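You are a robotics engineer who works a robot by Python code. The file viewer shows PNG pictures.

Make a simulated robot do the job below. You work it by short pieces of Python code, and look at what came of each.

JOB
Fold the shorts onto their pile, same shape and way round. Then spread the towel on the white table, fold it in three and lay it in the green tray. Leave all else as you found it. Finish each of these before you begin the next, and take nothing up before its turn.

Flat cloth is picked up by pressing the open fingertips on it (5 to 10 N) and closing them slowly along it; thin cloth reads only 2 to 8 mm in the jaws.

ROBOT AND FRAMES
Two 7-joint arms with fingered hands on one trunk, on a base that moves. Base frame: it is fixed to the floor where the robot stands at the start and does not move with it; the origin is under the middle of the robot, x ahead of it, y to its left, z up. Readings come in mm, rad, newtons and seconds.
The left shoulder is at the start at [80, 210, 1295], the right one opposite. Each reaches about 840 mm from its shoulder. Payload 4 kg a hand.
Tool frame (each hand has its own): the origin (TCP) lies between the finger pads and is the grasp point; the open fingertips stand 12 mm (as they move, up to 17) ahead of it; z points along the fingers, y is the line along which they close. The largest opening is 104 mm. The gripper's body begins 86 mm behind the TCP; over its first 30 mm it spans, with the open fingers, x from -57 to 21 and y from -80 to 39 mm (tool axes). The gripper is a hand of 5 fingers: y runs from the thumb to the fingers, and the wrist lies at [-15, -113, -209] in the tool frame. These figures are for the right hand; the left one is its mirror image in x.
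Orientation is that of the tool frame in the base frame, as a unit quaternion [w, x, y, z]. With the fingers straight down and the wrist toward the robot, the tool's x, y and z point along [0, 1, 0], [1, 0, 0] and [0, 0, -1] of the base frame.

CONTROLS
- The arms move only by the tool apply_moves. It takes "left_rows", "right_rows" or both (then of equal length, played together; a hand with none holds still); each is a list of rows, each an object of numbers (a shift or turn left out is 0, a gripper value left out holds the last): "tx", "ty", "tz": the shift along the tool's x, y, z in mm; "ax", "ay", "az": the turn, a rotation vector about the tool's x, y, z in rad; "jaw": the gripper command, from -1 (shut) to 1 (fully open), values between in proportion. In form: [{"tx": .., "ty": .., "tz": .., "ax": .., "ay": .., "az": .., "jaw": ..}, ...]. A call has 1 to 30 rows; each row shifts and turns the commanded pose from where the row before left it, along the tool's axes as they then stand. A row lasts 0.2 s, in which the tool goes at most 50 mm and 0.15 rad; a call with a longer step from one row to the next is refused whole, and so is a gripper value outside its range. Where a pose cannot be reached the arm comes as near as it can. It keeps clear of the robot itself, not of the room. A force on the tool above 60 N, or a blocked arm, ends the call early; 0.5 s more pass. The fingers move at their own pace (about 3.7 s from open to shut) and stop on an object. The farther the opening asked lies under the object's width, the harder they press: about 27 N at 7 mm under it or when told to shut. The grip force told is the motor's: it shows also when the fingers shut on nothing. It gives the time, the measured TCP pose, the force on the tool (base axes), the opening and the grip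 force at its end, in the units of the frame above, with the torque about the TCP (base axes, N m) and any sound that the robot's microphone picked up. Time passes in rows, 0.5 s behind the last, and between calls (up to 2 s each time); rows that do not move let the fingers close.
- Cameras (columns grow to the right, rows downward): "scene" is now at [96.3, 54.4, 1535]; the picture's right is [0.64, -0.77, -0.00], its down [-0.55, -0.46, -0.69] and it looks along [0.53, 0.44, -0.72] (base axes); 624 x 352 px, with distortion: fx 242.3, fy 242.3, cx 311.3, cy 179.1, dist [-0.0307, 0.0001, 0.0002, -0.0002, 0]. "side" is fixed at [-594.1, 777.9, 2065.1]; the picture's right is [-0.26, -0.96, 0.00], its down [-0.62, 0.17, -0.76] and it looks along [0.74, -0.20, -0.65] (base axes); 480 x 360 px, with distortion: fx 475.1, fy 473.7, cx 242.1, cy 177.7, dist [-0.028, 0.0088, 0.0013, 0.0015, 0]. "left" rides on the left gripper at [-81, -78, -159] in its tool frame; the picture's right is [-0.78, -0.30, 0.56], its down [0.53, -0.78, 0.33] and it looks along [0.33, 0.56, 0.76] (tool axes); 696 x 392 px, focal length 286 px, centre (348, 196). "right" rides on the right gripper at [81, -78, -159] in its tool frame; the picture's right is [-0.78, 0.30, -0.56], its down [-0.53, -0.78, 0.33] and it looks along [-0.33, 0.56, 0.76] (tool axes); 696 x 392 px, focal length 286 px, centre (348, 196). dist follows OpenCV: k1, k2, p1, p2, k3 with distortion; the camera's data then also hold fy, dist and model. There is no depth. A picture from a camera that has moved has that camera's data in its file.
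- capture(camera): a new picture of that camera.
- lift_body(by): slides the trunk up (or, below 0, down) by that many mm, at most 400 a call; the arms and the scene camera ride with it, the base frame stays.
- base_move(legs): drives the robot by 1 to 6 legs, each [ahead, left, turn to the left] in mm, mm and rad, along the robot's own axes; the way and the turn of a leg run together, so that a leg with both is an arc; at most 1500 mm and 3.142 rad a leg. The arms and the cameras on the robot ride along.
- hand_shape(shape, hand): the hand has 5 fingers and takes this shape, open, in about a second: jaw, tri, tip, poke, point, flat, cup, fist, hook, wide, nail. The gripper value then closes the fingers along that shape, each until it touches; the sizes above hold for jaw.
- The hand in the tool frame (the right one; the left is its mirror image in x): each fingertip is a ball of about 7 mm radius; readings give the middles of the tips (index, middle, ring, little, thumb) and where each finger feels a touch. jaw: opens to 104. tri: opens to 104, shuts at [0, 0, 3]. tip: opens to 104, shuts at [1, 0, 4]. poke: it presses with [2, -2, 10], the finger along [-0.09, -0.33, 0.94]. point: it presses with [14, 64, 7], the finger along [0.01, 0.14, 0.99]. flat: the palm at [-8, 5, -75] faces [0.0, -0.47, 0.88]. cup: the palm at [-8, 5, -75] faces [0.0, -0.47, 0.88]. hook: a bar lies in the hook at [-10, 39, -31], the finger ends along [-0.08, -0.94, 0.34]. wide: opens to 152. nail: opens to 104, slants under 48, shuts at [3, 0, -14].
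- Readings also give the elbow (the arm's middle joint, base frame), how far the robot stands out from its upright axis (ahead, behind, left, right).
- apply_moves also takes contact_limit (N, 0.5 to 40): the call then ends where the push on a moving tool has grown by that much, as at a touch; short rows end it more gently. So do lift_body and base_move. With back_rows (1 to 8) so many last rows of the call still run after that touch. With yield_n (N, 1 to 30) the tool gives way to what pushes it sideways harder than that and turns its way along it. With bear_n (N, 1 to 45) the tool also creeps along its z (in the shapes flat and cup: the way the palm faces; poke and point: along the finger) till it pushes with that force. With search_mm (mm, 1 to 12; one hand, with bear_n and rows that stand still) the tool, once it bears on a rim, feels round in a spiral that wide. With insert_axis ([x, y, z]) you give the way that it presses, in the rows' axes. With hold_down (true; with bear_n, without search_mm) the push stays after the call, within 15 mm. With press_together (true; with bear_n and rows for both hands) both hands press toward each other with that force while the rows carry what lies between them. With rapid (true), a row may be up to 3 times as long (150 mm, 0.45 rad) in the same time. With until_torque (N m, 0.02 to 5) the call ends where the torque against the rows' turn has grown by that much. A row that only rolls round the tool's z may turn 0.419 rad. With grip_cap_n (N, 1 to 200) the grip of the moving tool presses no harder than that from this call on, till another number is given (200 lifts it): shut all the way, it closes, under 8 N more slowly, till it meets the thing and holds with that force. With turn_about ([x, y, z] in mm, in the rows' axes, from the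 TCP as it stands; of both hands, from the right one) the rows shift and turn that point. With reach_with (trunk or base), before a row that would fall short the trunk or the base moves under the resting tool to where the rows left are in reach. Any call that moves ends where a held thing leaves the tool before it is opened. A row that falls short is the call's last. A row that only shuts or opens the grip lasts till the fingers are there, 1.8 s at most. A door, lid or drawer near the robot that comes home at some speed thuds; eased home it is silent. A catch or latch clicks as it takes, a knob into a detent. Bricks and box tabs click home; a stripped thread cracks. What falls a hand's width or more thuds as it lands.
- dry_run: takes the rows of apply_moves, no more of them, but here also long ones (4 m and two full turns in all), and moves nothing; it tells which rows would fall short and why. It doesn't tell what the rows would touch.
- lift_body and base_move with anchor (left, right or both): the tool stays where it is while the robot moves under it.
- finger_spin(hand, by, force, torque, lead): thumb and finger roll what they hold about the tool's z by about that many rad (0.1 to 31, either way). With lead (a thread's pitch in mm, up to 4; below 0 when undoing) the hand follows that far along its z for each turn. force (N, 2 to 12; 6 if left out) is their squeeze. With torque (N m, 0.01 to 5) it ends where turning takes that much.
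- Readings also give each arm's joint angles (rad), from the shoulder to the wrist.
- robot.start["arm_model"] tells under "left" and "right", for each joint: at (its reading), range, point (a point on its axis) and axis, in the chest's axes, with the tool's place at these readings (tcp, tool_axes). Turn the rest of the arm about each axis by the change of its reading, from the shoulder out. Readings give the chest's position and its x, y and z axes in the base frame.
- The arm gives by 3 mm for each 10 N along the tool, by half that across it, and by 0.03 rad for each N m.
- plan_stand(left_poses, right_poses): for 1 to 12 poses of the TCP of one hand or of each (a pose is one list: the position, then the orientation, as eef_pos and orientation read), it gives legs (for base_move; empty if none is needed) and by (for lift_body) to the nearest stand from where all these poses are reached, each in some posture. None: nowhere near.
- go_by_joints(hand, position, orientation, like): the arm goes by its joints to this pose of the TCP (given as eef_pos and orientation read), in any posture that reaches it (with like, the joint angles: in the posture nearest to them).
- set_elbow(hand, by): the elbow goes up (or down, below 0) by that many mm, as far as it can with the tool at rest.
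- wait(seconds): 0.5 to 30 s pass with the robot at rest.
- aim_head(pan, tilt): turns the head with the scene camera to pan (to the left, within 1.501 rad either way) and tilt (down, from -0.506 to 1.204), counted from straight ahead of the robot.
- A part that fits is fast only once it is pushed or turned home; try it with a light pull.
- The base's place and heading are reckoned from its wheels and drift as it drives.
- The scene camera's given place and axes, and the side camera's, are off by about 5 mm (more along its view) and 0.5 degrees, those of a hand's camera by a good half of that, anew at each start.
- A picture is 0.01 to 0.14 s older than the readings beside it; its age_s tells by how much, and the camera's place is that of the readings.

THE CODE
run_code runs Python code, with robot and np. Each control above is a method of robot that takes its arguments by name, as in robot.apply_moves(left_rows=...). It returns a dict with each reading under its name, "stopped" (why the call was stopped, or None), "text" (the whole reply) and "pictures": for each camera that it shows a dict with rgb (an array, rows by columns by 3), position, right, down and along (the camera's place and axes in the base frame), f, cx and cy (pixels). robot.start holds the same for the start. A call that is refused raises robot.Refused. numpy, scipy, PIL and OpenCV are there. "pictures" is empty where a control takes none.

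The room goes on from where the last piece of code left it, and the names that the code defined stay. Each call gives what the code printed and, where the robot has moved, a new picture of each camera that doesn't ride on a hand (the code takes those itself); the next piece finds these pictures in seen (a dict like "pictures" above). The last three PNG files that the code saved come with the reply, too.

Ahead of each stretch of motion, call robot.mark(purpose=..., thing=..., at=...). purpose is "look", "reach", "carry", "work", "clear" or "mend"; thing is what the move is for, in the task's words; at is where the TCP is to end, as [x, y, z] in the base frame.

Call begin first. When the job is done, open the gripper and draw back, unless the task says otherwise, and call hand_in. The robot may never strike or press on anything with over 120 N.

Request:
begin()

```text
The code runs in /workdir/runs/start0.
time_s: 0.0
left_eef_pos: [294.0, 375.5, 1009.7]
left_orientation: [-0.001, 0.708, 0.706, -0.001]
left_force: [0.0, 0.0, 0.0]
left_torque: [0.0, 0.0, 0.0]
left_opening: 103.7
left_gripper_force: 0.0
left_shape: jaw
left_fingertips: [[-6.0, 58.1, 3.3], [11.2, 59.1, 4.3], [28.1, 59.4, -0.8], [43.2, 56.8, -19.2], [0.3, -58.9, 1.8]]
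left_joint angles: [1.689, 0.106, -0.648, 2.264, 0.648, -1.899, -0.677]
left_elbow: [66.0, 225.0, 995.0]
right_eef_pos: [476.4, 23.8, 943.4]
right_orientation: [0.0, 0.707, 0.707, -0.001]
right_force: [0.0, 0.0, 0.0]
right_torque: [0.0, 0.0, 0.0]
right_opening: 103.7
right_gripper_force: 0.0
right_shape: jaw
right_fingertips: [[5.8, 57.5, 2.3], [-10.9, 59.0, 4.2], [-27.9, 59.1, 0.3], [-41.9, 56.6, -18.8], [-0.6, -59.1, 2.5]]
right_joint angles: [-0.436, 0.391, -0.288, 1.627, -0.305, -1.504, 0.672]
right_elbow: [170.0, -174.0, 1010.0]
trunk travel left (down, up): [-670.0, 170.0]
robot x, y, heading: [-2.7, 0.8, 0.001]
stands out: [550.0, 270.0, 440.0, 300.0]
chest position: [2.1, 1.1, 1295.1]
chest axes: [[1.0, 0.0, -0.0016], [0.0, 1.0, -0.0009], [0.0016, 0.0009, 1.0]]
head pan, tilt: [0.695, 0.801]
at 0 s; pictures: scene, side
```

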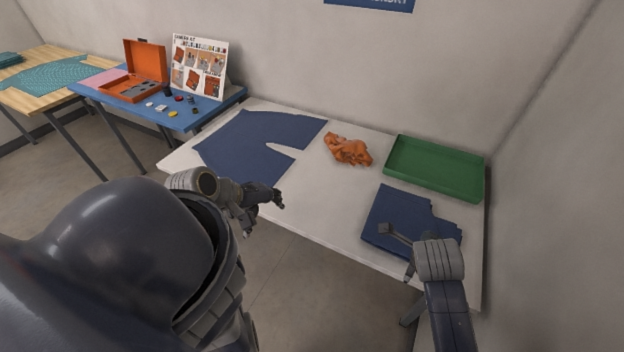

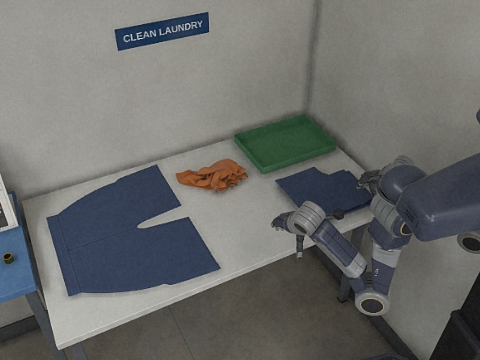

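```python
import os, json
from PIL import Image
print(robot.start.keys())
for k,v in robot.start.items():
    if k not in('pictures','text'): print(k, v)
for c,p in robot.start['pictures'].items():
    print(c,{k:v for k,v in p.items() if k!='rgb'}, p['rgb'].shape)
def save(p,name,s=2,box=None):
    im=Image.fromarray(p['rgb'].astype(np.uint8))
    if box: im=im.crop(box)
    im=im.resize((int(im.width*s),int(im.height*s)),Image.LANCZOS); im.save(name)
save(robot.start['pictures']['scene'],'sc.png',2.5)
save(robot.start['pictures']['side'],'si.png',3)
print(os.getcwd(), [m for m in dir(robot) if not m.startswith('_')])
```

```text
dict_keys(['stopped', 'text', 'time_s', 'left_eef_pos', 'left_orientation', 'left_force', 'left_torque', 'left_opening', 'left_gripper_force', 'left_shape', 'left_fingertips', 'left_joint angles', 'left_elbow', 'right_eef_pos', 'right_orientation', 'right_force', 'right_torque', 'right_opening', 'right_gripper_force', 'right_shape', 'right_fingertips', 'right_joint angles', 'right_elbow', 'trunk travel left (down, up)', 'robot x, y, heading', 'stands out', 'chest position', 'chest axes', 'head pan, tilt', 'pictures', 'arm_model'])
stopped None
time_s 0.0
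left_eef_pos [294.0, 375.5, 1009.7]
left_orientation [-0.001, 0.708, 0.706, -0.001]
left_force [0.0, 0.0, 0.0]
left_torque [0.0, 0.0, 0.0]
left_opening 103.7
left_gripper_force 0.0
left_shape jaw
left_fingertips [[-6.0, 58.1, 3.3], [11.2, 59.1, 4.3], [28.1, 59.4, -0.8], [43.2, 56.8, -19.2], [0.3, -58.9, 1.8]]
left_joint angles [1.689, 0.106, -0.648, 2.264, 0.648, -1.899, -0.677]
left_elbow [66.0, 225.0, 995.0]
right_eef_pos [476.4, 23.8, 943.4]
right_orientation [0.0, 0.707, 0.707, -0.001]
right_force [0.0, 0.0, 0.0]
right_torque [0.0, 0.0, 0.0]
right_opening 103.7
right_gripper_force 0.0
right_shape jaw
right_fingertips [[5.8, 57.5, 2.3], [-10.9, 59.0, 4.2], [-27.9, 59.1, 0.3], [-41.9, 56.6, -18.8], [-0.6, -59.1, 2.5]]
right_joint angles [-0.436, 0.391, -0.288, 1.627, -0.305, -1.504, 0.672]
right_elbow [170.0, -174.0, 1010.0]
trunk travel left (down, up) [-670.0, 170.0]
robot x, y, heading [-2.7, 0.8, 0.001]
stands out [550.0, 270.0, 440.0, 300.0]
chest position [2.1, 1.1, 1295.1]
chest axes [[1.0, 0.0, -0.0016], [0.0, 1.0, -0.0009], [0.0016, 0.0009, 1.0]]
head pan, tilt [0.695, 0.801]
arm_model {'left': {'at': [1.68878, 0.10699, -0.64699, 2.26439, 0.64769, -1.89822, -0.67754], 'range': [[-1.8675, 1.8675], [-1.15192, 2.16421], [-2.56563, 2.56563], [0.03491, 2.56563], [-2.86234, 2.86234], [-2.00713, 2.00713], [-3.00197, 3.00197]], 'point': [[77.8, 208.8, 70.4], [77.9, 208.9, 0.4], [76.9, 218.5, -89.1], [64.5, 223.8, -299.6], [96.2, 268.0, -218.0], [176.8, 388.7, -74.7], [219.1, 388.7, -130.5]], 'axis': [[-0.0016, -0.0009, 1.0], [0.9931, 0.1176, 0.0017], [0.0109, -0.1069, 0.9942], [0.8629, -0.5013, -0.0634], [-0.3955, -0.5919, -0.7023], [0.4984, -0.7806, 0.3772], [-0.6033, 0.0002, 0.7975]], 'slides': [False, False, False, False, False, False, False], 'tcp': [290.7, 373.8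, -283.7], 'tool_axes': [[0.002, 1.0, 0.0013], [1.0, -0.002, 0.0019], [0.0019, 0.0013, -1.0]]}, 'right': {'at': [-0.43581, 0.3906, -0.28711, 1.62682, -0.30631, -1.50378, 0.6716], 'range': [[-1.8675, 1.8675], [-1.15192, 2.16421], [-2.56563, 2.56563], [0.03491, 2.56563], [-2.86234, 2.86234], [-2.00713, 2.00713], [-3.00197, 3.00197]], 'point': [[77.8, -211.2, 70.0], [77.9, -211.1, 0.0], [109.1, -196.6, -83.1], [168.2, -175.3, -284.5], [224.2, -119.6, -226.3], [359.5, 7.0, -141.1], [401.7, 7.1, -196.9]], 'axis': [[0.0016, 0.0009, -1.0], [0.4222, -0.9065, -0.0001], [0.3466, 0.1616, -0.924], [0.6422, -0.7589, 0.1082], [0.6632, 0.6208, 0.418], [0.4964, -0.7829, 0.3751], [0.6033, 0.0004, -0.7975]], 'slides': [False, False, False, False, False, False, False], 'tcp': [473.3, 22.1, -350.1], 'tool_axes': [[-0.0002, 1.0, 0.0003], [1.0, 0.0002, 0.0018], [0.0018, 0.0003, -1.0]]}}
scene {'position': array([  96.3,   54.4, 1535. ]), 'right': array([ 6.397e-01, -7.686e-01, -4.000e-04]), 'down': array([-0.5536, -0.4603, -0.694 ]), 'along': array([ 0.5333,  0.4442, -0.72  ]), 'f': 242.3, 'cx': 311.3, 'cy': 179.1, 'fy': 242.3, 'dist': array([-0.0307,  0.0001,  0.0002, -0.0002,  0.    ]), 'model': 'radial', 'age_s': 0.033} (352, 624, 3)
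right {'position': array([ 398.4,  104.6, 1102.8]), 'right': array([ 0.2979, -0.7753,  0.5571]), 'down': array([-0.7765, -0.5362, -0.331 ]), 'along': array([ 0.5553, -0.3339, -0.7616]), 'f': 285.7, 'cx': 348.0, 'cy': 196.0, 'age_s': 0.038} (392, 696, 3)
left {'position': array([ 216.1,  294.1, 1168.1]), 'right': array([-0.2972, -0.7759, -0.5566]), 'down': array([-0.7768,  0.5354, -0.3315]), 'along': array([ 0.5552,  0.3338, -0.7618]), 'f': 285.7, 'cx': 348.0, 'cy': 196.0, 'age_s': 0.018} (392, 696, 3)
side {'position': array([-594.1,  777.9, 2065.1]), 'right': array([-0.2627, -0.9649,  0.    ]), 'down': array([-0.6245,  0.17  , -0.7623]), 'along': array([ 0.7355, -0.2002, -0.6473]), 'f': 475.1, 'cx': 242.1, 'cy': 177.7, 'fy': 473.7, 'dist': array([-0.028 ,  0.0088,  0.0013,  0.0015,  0.    ]), 'model': 'radial', 'age_s': 0.068} (360, 480, 3)
/workdir/runs/start0 ['Refused', 'start']
at 0 s; pictures: sc.png, si.png
```

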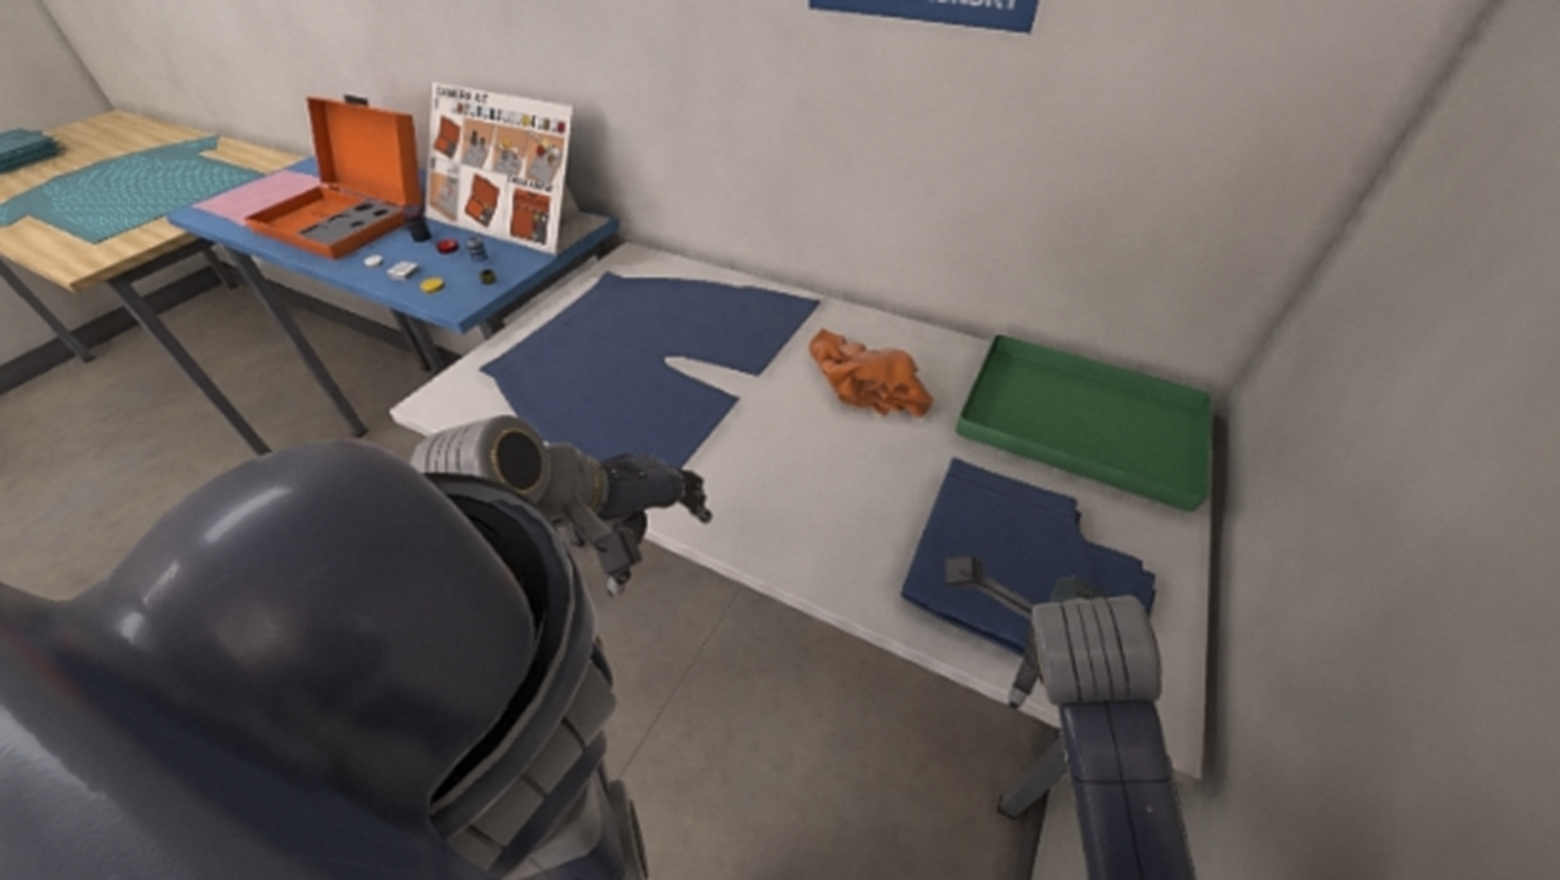

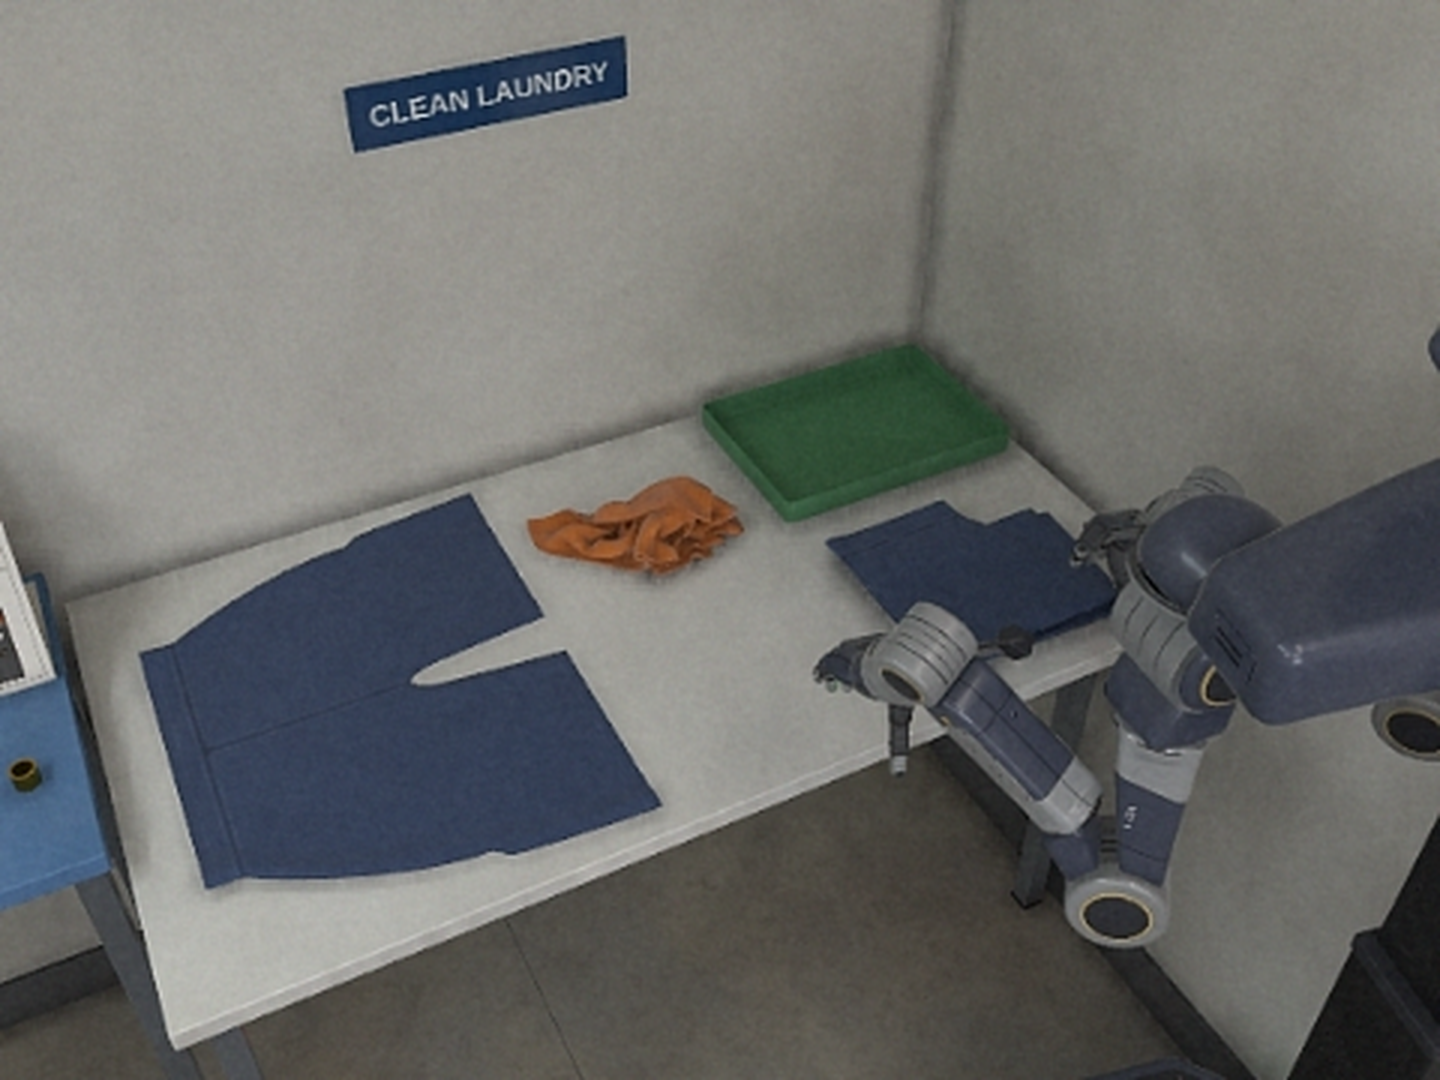

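```python
P0=robot.start['pictures']
save(P0['right'],'r.png',2); save(P0['left'],'l.png',2)
import cv2
def ray(p,u,v):
    K=np.array([[p['f'],0,p['cx']],[0,p.get('fy',p['f']),p['cy']],[0,0,1.]])
    d=p.get('dist'); d=np.zeros(5) if d is None else np.array(d,float)
    x,y=cv2.undistortPoints(np.array([[[u,v]]],float),K,d)[0,0]
    r=x*np.array(p['right'])+y*np.array(p['down'])+np.array(p['along'])
    return np.array(p['position'],float), r/np.linalg.norm(r)
def onz(p,u,v,z):
    o,r=ray(p,u,v); return o+r*(z-o[2])/r[2]
def proj(p,X):
    X=np.atleast_2d(np.array(X,float))-np.array(p['position'])
    c=np.stack([X@p['right'],X@p['down'],X@p['along']],1)
    x=c[:,0]/c[:,2]; y=c[:,1]/c[:,2]
    d=p.get('dist')
    if d is not None:
        k1,k2,p1,p2,k3=d; r2=x*x+y*y; f=1+k1*r2+k2*r2**2+k3*r2**3
        x,y=x*f+2*p1*x*y+p2*(r2+2*x*x), y*f+p1*(r2+2*y*y)+2*p2*x*y
    return np.stack([p['f']*x+p['cx'],p.get('fy',p['f'])*y+p['cy']],1), c[:,2]
def tri(*obs):
    A=np.zeros((3,3));b=np.zeros(3);R=[]
    for p,u,v in obs:
        o,r=ray(p,u,v);M=np.eye(3)-np.outer(r,r);A+=M;b+=M@o;R.append((o,M))
    X=np.linalg.solve(A,b); return X.round(1),[round(np.linalg.norm(M@(X-o)),1) for o,M in R]
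sc,si=P0['scene'],P0['side']
f=lambda a,s:((a[0]+.5)/s-.5,(a[1]+.5)/s-.5)
pairs={'waist near':((481,371),(206,888)),'waist far':((606,273),(140,654)),'hem far out':((820,300),(470,493)),'hem far in':((757,376),(543,616)),'hem near in':((739,399),(567,651)),'crotch':((665,359),(411,682)),'table NL':((391,411),(173,1037)),'table FL':((627,242),(66,604)),'pile FL':((953,458),(826,541)),'tray FL':((997,337),(704,405)),'tray FR':((1211,392),(914,345))}
for k,(a,b) in pairs.items(): print(k,tri((sc,*f(a,2.5)),(si,*f(b,3))))
```

```text
waist near (array([ 426.4, 1076.1,  804.7]), [np.float64(3.0), np.float64(3.0)])
waist far (array([ 797.3, 1154.2,  819.1]), [np.float64(3.9), np.float64(3.9)])
hem far out (array([1025.5,  716.1,  809.9]), [np.float64(6.9), np.float64(6.9)])
hem far in (array([753.8, 658.4, 801.3]), [np.float64(4.8), np.float64(4.8)])
hem near in (array([683.4, 640.2, 801.1]), [np.float64(5.0), np.float64(5.0)])
crotch (array([681.2, 834.6, 799. ]), [np.float64(3.9), np.float64(3.9)])
table NL (array([ 259.7, 1108.8,  798.4]), [np.float64(3.8), np.float64(3.8)])
table FL (array([ 942.3, 1258.3,  801.4]), [np.float64(5.9), np.float64(5.9)])
pile FL (array([787.8, 265.2, 813.6]), [np.float64(5.9), np.float64(5.9)])
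tray FL (array([1112.4,  350.2,  834.4]), [np.float64(6.1), np.float64(6.1)])
tray FR (array([1191.8,  -16.7,  837.6]), [np.float64(12.6), np.float64(12.6)])
at 0 s; pictures: r.png, l.png
```

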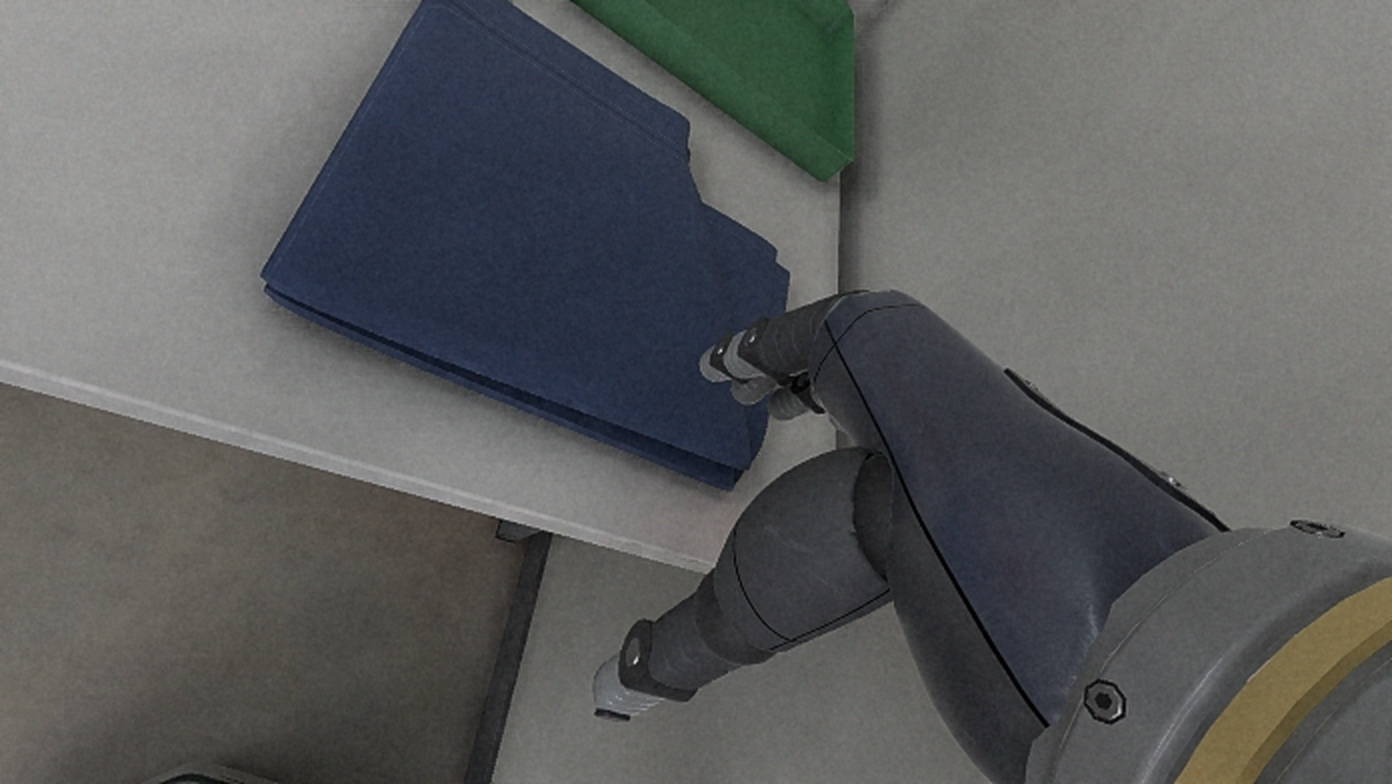

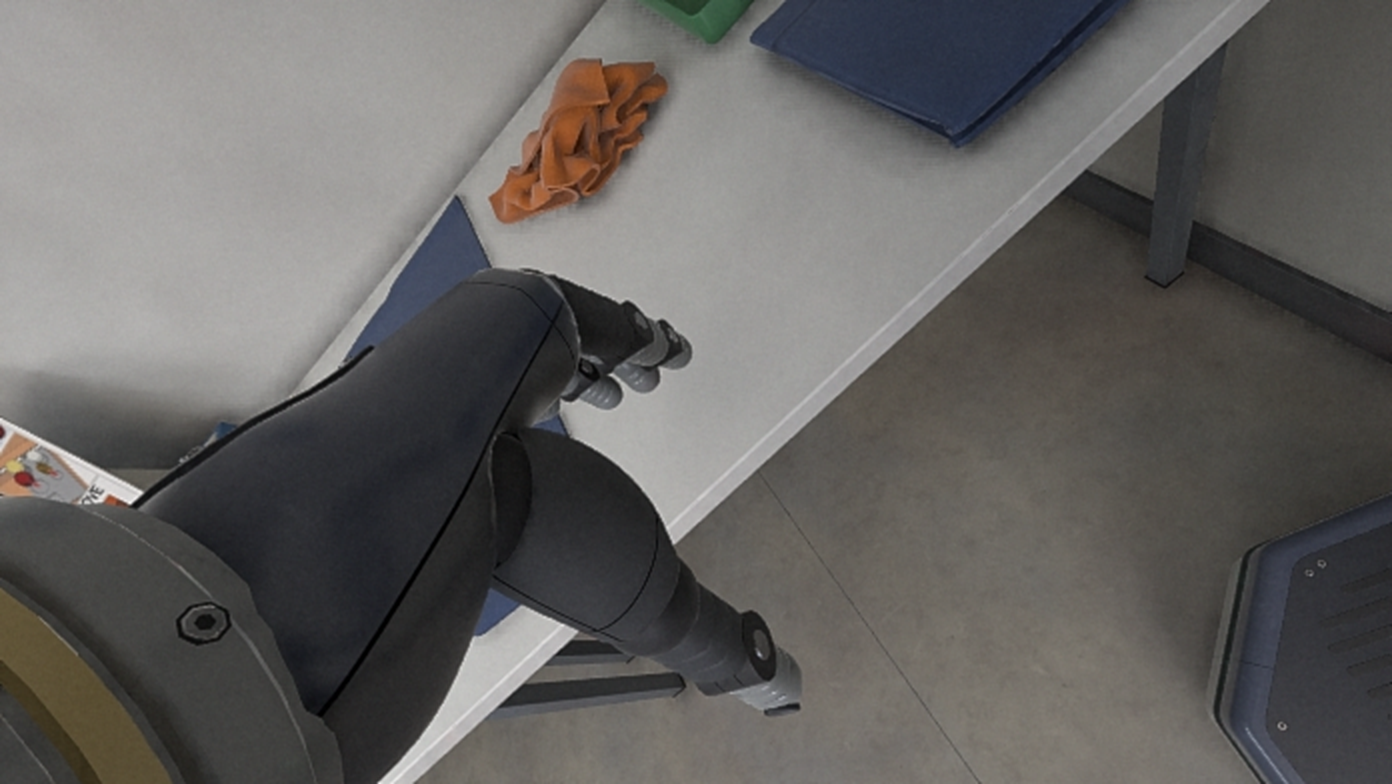

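```python
from PIL import ImageDraw
ZT=800.
TH=np.radians(12.3)
def Rz(a): return np.array([[np.cos(a),-np.sin(a),0],[np.sin(a),np.cos(a),0],[0,0,1.]])
RT=Rz(TH)
def T2B(X): return np.array(X,float)@RT.T
def B2T(X): return np.array(X,float)@RT
def ortho(p,z=None,ur=(420,1250),vr=(-400,1120),s=1.0,grid=100,gain=1.0,name=None):
    z=ZT if z is None else z
    H=int((ur[1]-ur[0])*s);W=int((vr[1]-vr[0])*s)
    U,V=np.meshgrid(ur[1]-(np.arange(H)+.5)/s,vr[1]-(np.arange(W)+.5)/s,indexing='ij')
    X=T2B(np.stack([U.ravel(),V.ravel(),np.full(U.size,z)],1))
    px,d=proj(p,X); px[d<10]=-99
    im=cv2.remap(p['rgb'].astype(np.uint8),px[:,0].reshape(H,W).astype(np.float32),px[:,1].reshape(H,W).astype(np.float32),cv2.INTER_CUBIC)
    im=np.clip(im.astype(float)*gain,0,255).astype(np.uint8)
    I=Image.fromarray(im); D=ImageDraw.Draw(I,'RGBA')
    if grid:
        for u in range(int(np.ceil(ur[0]/grid))*grid,int(ur[1]),grid):
            y=(ur[1]-u)*s; D.line([(0,y),(W,y)],fill=(255,255,0,70)); D.text((2,y),str(u),fill=(255,0,0))
        for v in range(int(np.ceil(vr[0]/grid))*grid,int(vr[1]),grid):
            x=(vr[1]-v)*s; D.line([(x,0),(x,H)],fill=(255,255,0,70)); D.text((x+2,2),str(v),fill=(255,0,0))
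    if name: I.save(name)
    return I
ortho(si,name='o1.png',gain=1.4);ortho(sc,name='o2.png',gain=1.2);ortho(P0['right'],z=815,ur=(450,950),vr=(-350,250),s=2,grid=50,gain=1.8,name='o3.png')
```

```text
at 0 s; pictures: o1.png, o2.png, o3.png
```

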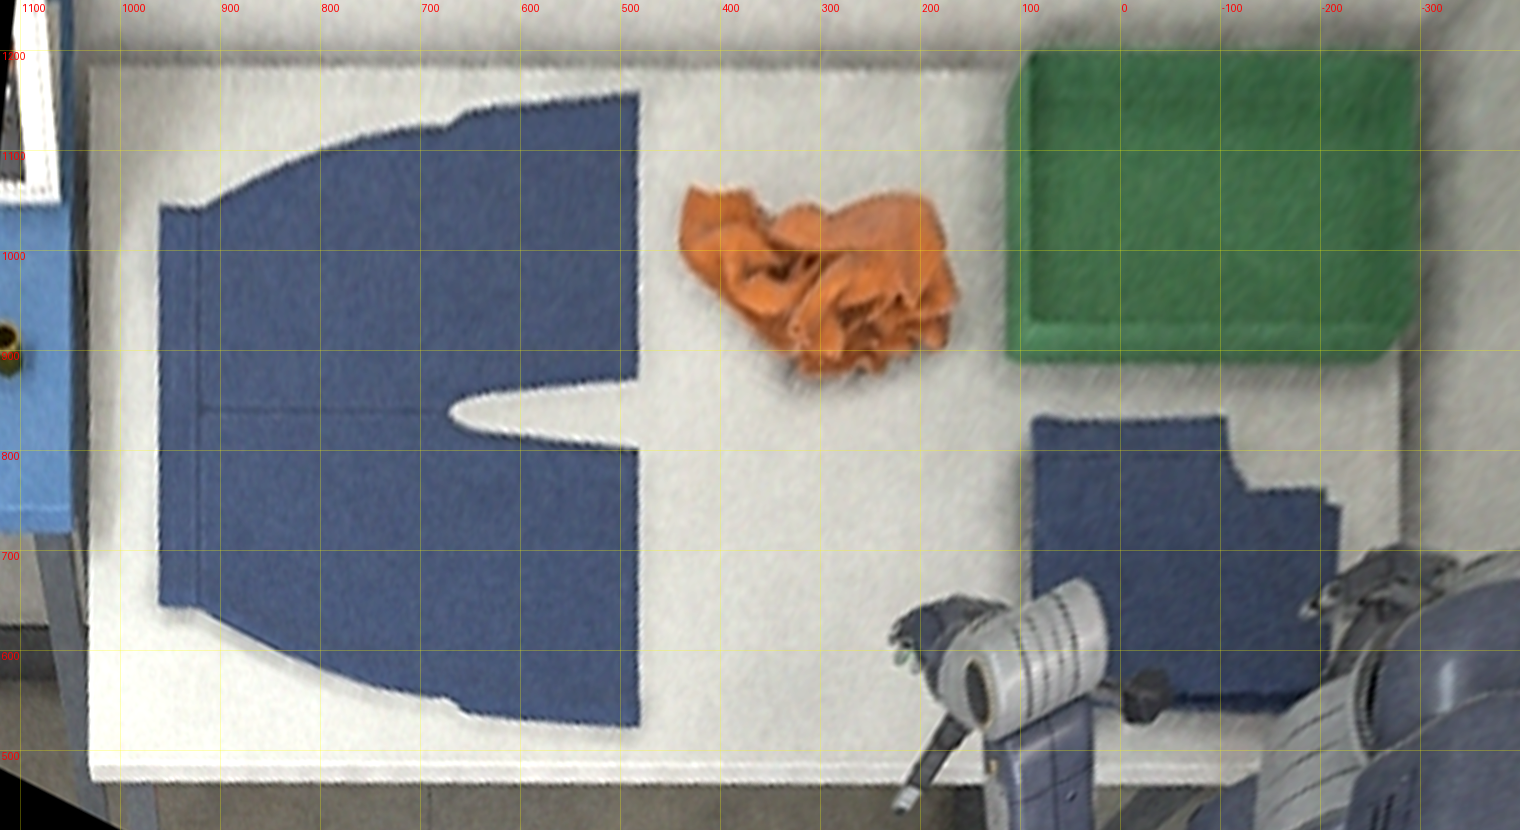

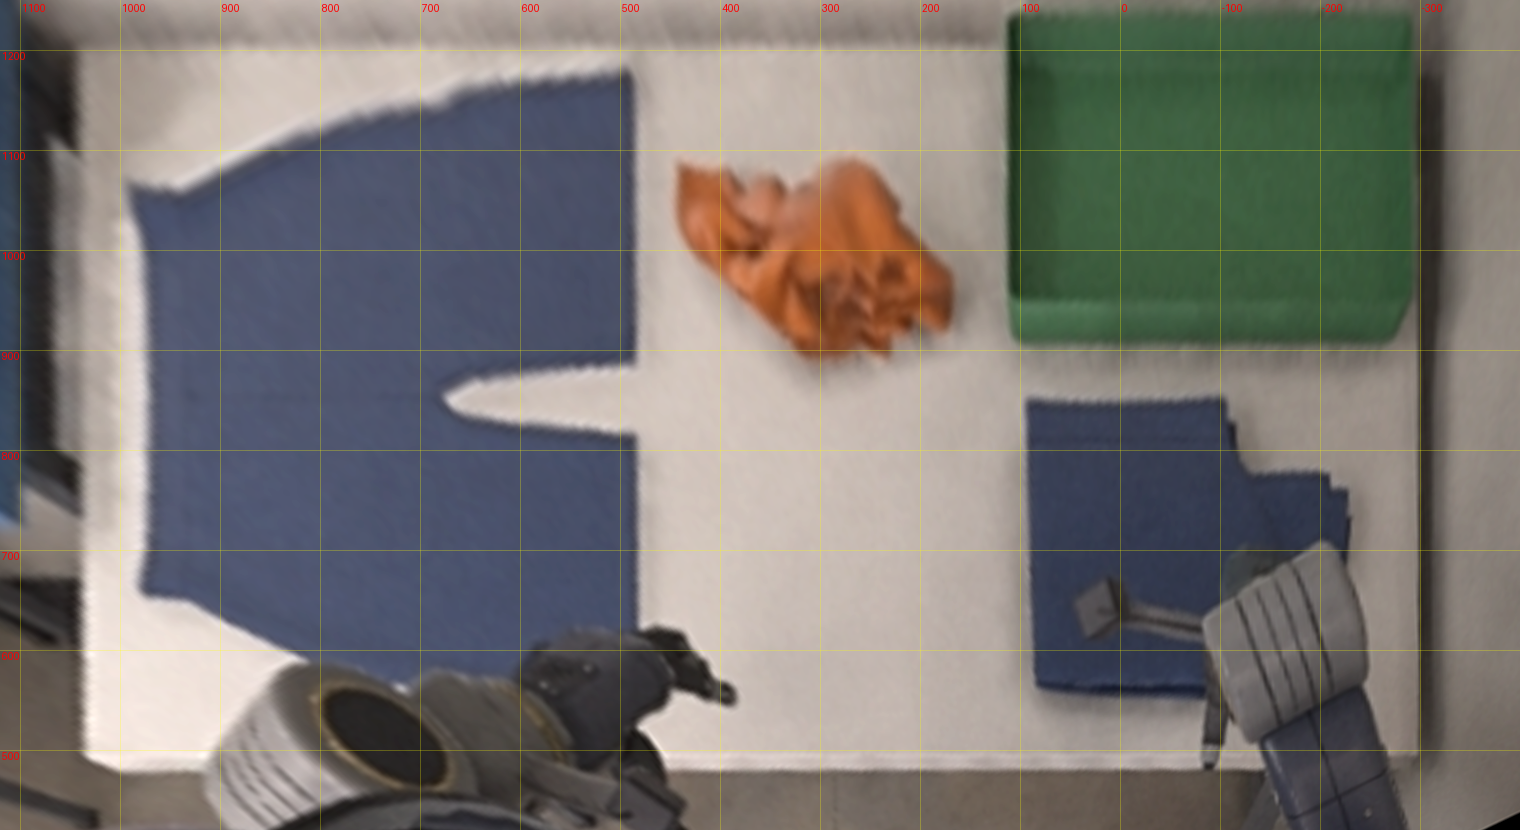

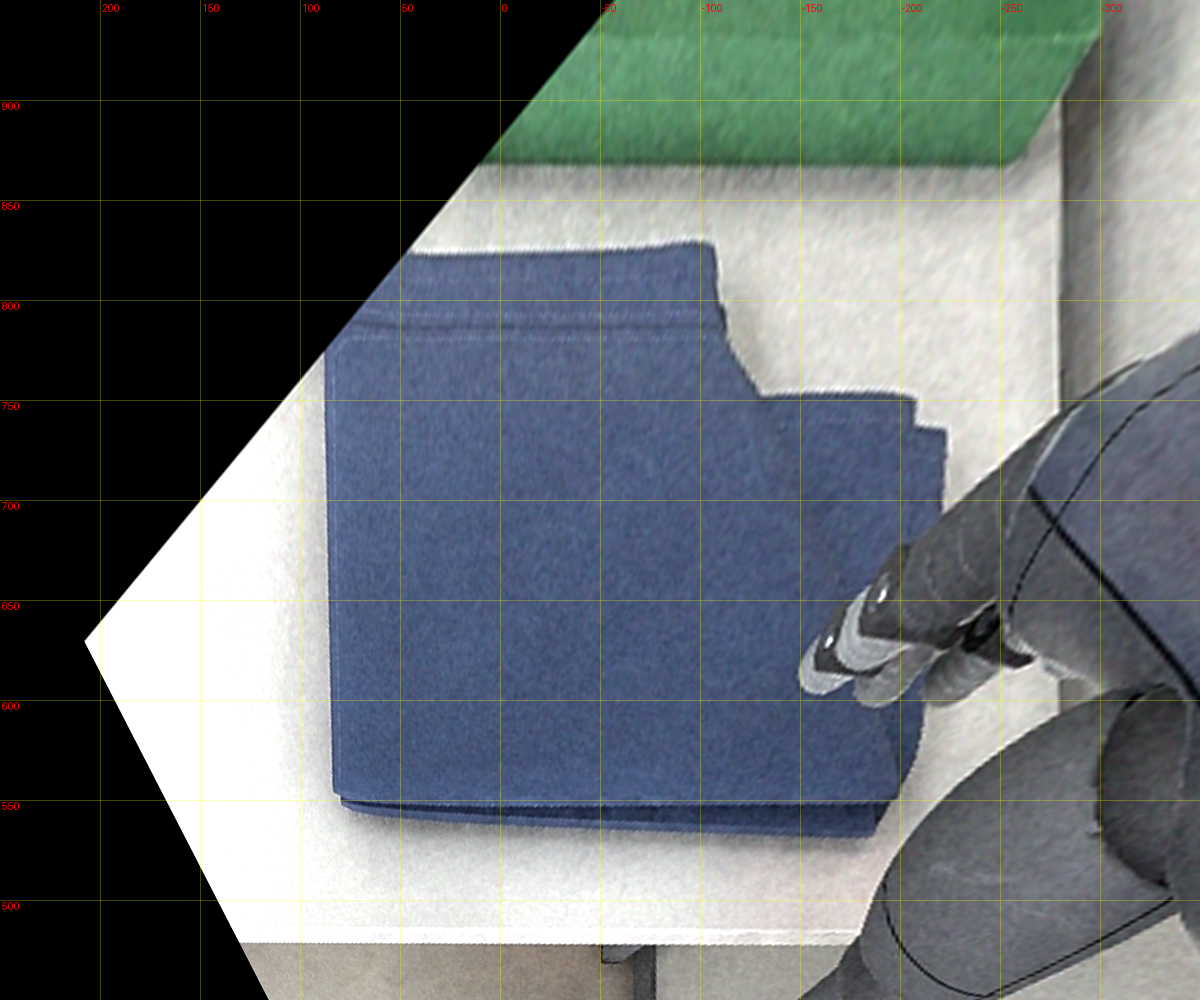

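```python
def cap(c,n=1):
    ps=[robot.capture(camera=c)['pictures'][c] for i in range(n)]
    p=dict(ps[-1]); p['rgb']=np.mean([q['rgb'].astype(float) for q in ps],0)
    return p
R0=cap('right',12); L0=cap('left',12); SI0=cap('side',12); SC0=cap('scene',12)
def savg(p,name,s=2,box=None,gain=1.,gamma=1.):
    a=np.clip(255*(np.clip(p['rgb']*gain/255.,0,1))**gamma,0,255)
    save({'rgb':a},name,s,box)
savg(R0,'a.png',4.5,(110,0,430,270),2.3)
savg(L0,'b.png',6,(360,0,580,90),2.3)
savg(SC0,'c.png',9,(350,170,480,270),2.3)
print(robot.capture(camera='side')['time_s'] if 'time_s' in robot.capture(camera='side') else None)
```

```text
None
at 0 s; pictures: a.png, b.png, c.png
```

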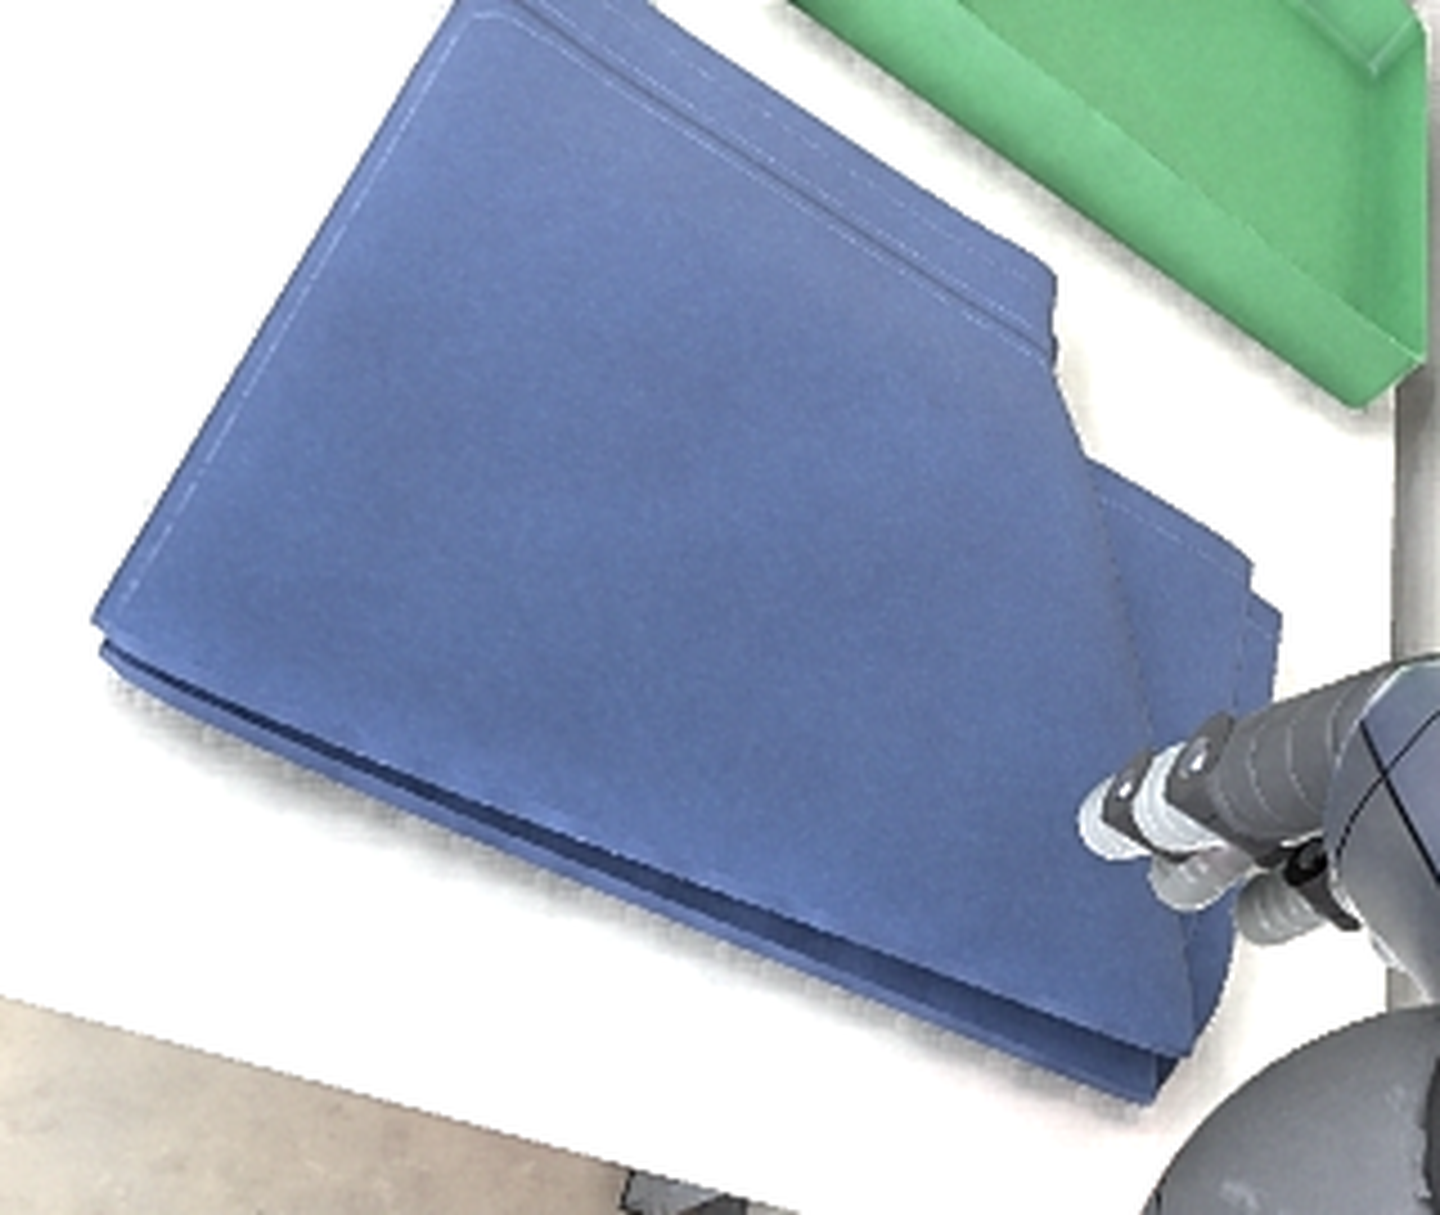

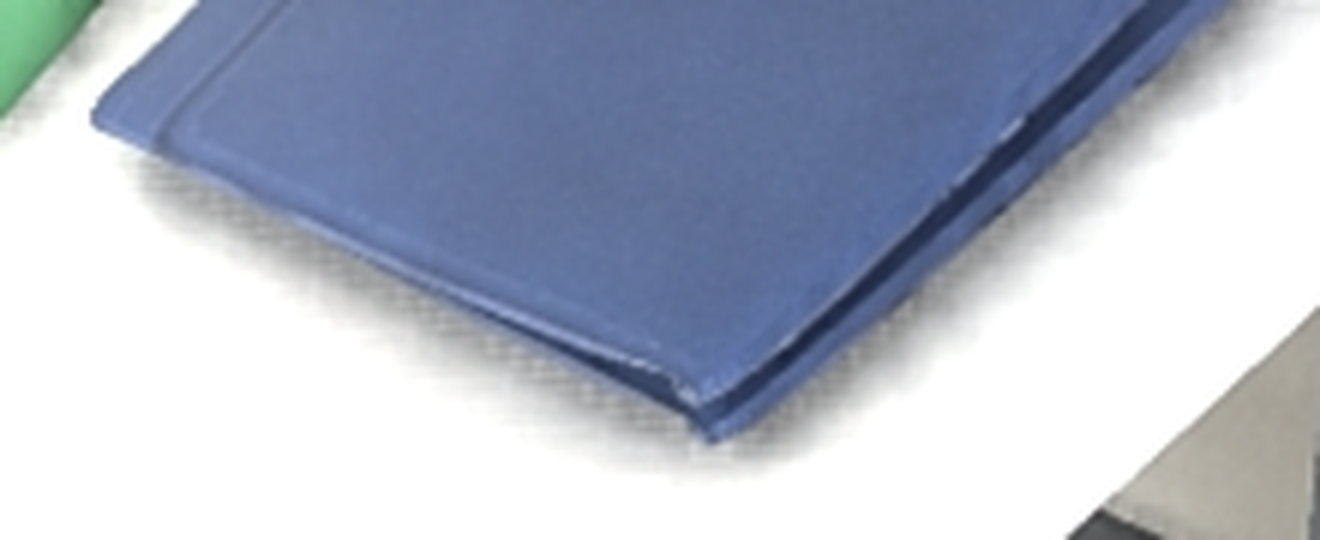

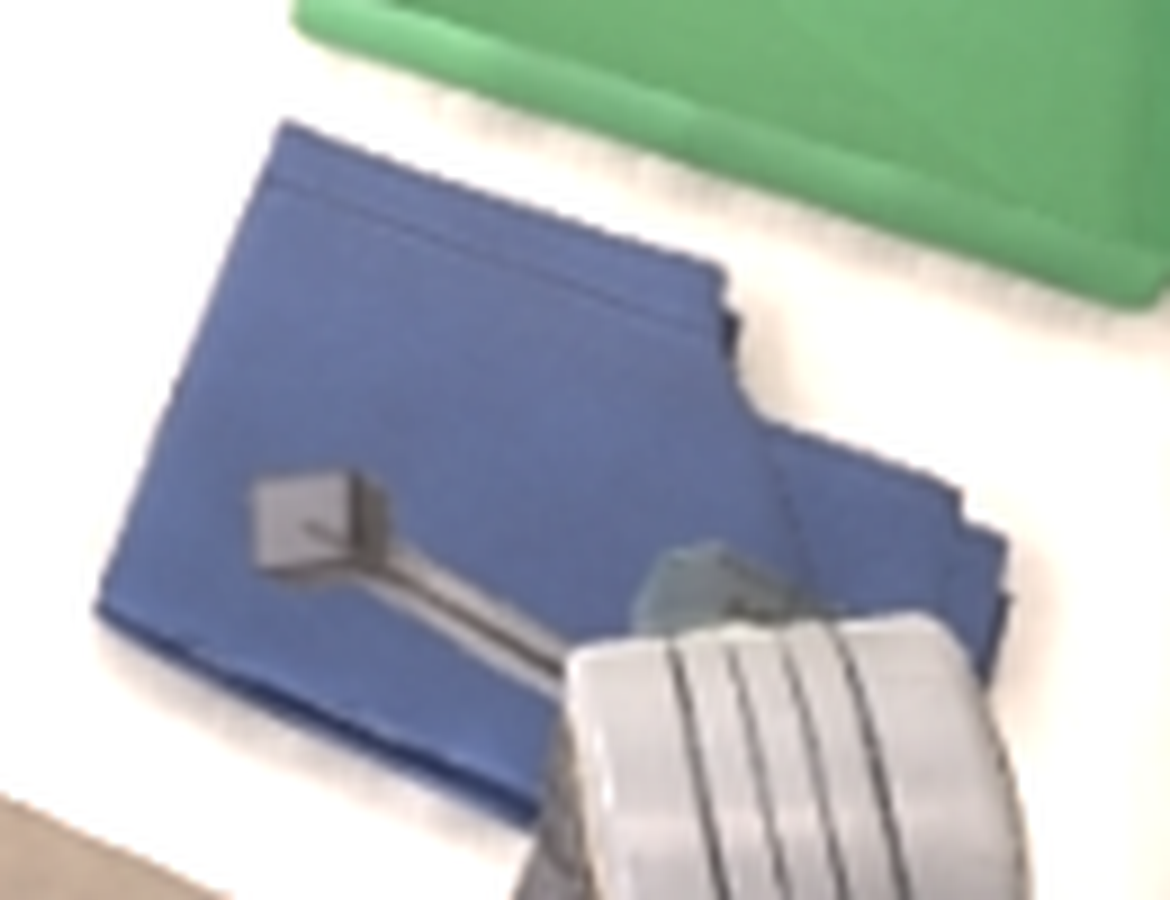

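```python
def tT(*o):
    X,e=tri(*o); return B2T(X).round(0),[float(x) for x in e]
rr,ll=P0['right'],P0['left']
print('pile top NL',tT((rr,*f((261,275),2)),(ll,*f((955,135),2)),(sc,*f((902,592),2.5))))
print('pile FL',tT((ll,*f((751,41),2)),(sc,*f((953,458),2.5)),(si,*f((826,541),3))))
print('pile waist R',tT((rr,*f((690,123),2)),(sc,*f((1076,499),2.5)),(si,*f((944,501),3))))
print('pile hem R',tT((rr,*f((776,251),2)),(sc,*f((1141,561),2.5)),(si,*f((1031,509),3))))
print('tray NR top',tT((rr,*f((853,160),2)),(sc,*f((1207,491),2.5)),(si,*f((1008,428),3))))
print('tray NR bot',tT((rr,*f((826,182),2)),(sc,*f((1195,509),2.5)),(si,*f((1006,448),3))))
print('tray NL bot',tT((ll,*f((712,43),2)),(sc,*f((958,433),2.5)),(si,*f((790,522),3))))
print('far hem',tT((ll,*f((456,195),2)),(sc,*f((820,300),2.5)),(si,*f((470,493),3))))
print('near hem',tT((ll,*f((478,636),2)),(si,*f((661,805),3))))
print('leg foot',B2T(onz(ll,*f((1165,288),2),0)),B2T(onz(si,*f((1026,908),3),0)))
# skirting foot line
for a in [(1060,195),(1390,352)]: print('skirt L',B2T(onz(ll,*f(a,2),0)).round())
for a in [(515,535),(465,780)]: print('skirt R',B2T(onz(rr,*f(a,2),0)).round())
for a in [(925,760),(1230,1075)]: print('skirt side',B2T(onz(si,*f(a,3),0)).round())
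# table front edge
for p,s,pts in [(rr,2,[(0,360),(700,562)]),(ll,2,[(380,780),(1245,0)]),(si,3,[(173,1037),(880,755)])]:
    print([B2T(onz(p,*f(a,s),ZT)).round() for a in pts])
savg(L0,'b.png',2,None,1.6); savg(SI0,'c.png',3,None,1.6)
```

```text
pile top NL (array([546.,  80., 833.]), [0.9, 1.3, 2.1])
pile FL (array([821.,  89., 820.]), [7.6, 5.3, 8.7])
pile waist R (array([ 830., -105.,  811.]), [4.6, 7.7, 8.5])
pile hem R (array([ 760., -207.,  806.]), [6.6, 7.3, 7.0])
tray NR top (array([ 915., -279.,  828.]), [8.7, 12.6, 11.2])
tray NR bot (array([ 914., -279.,  790.]), [7.1, 9.9, 10.0])
tray NL bot (array([899., 101., 803.]), [6.9, 5.4, 10.6])
far hem (array([1159.,  477.,  809.]), [9.7, 6.8, 9.9])
near hem (array([450., 516., 915.]), [9.4, 9.4])
leg foot [ 634.95695672 -250.86462219    0.        ] [ 626.97865578 -232.28056266    0.        ]
skirt L [ 911. -309.    0.]
skirt L [ 362. -324.    0.]
skirt R [ 642. -278.    0.]
skirt R [ 255. -306.    0.]
skirt side [ 984. -263.    0.]
skirt side [ 230. -328.    0.]
[array([490., 140., 800.]), array([ 487., -179.,  800.])]
[array([506., 816., 800.]), array([487., -80., 800.])]
[array([ 484., 1027.,  800.]), array([473., 225., 800.])]
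at 0 s; pictures: b.png, c.png
```

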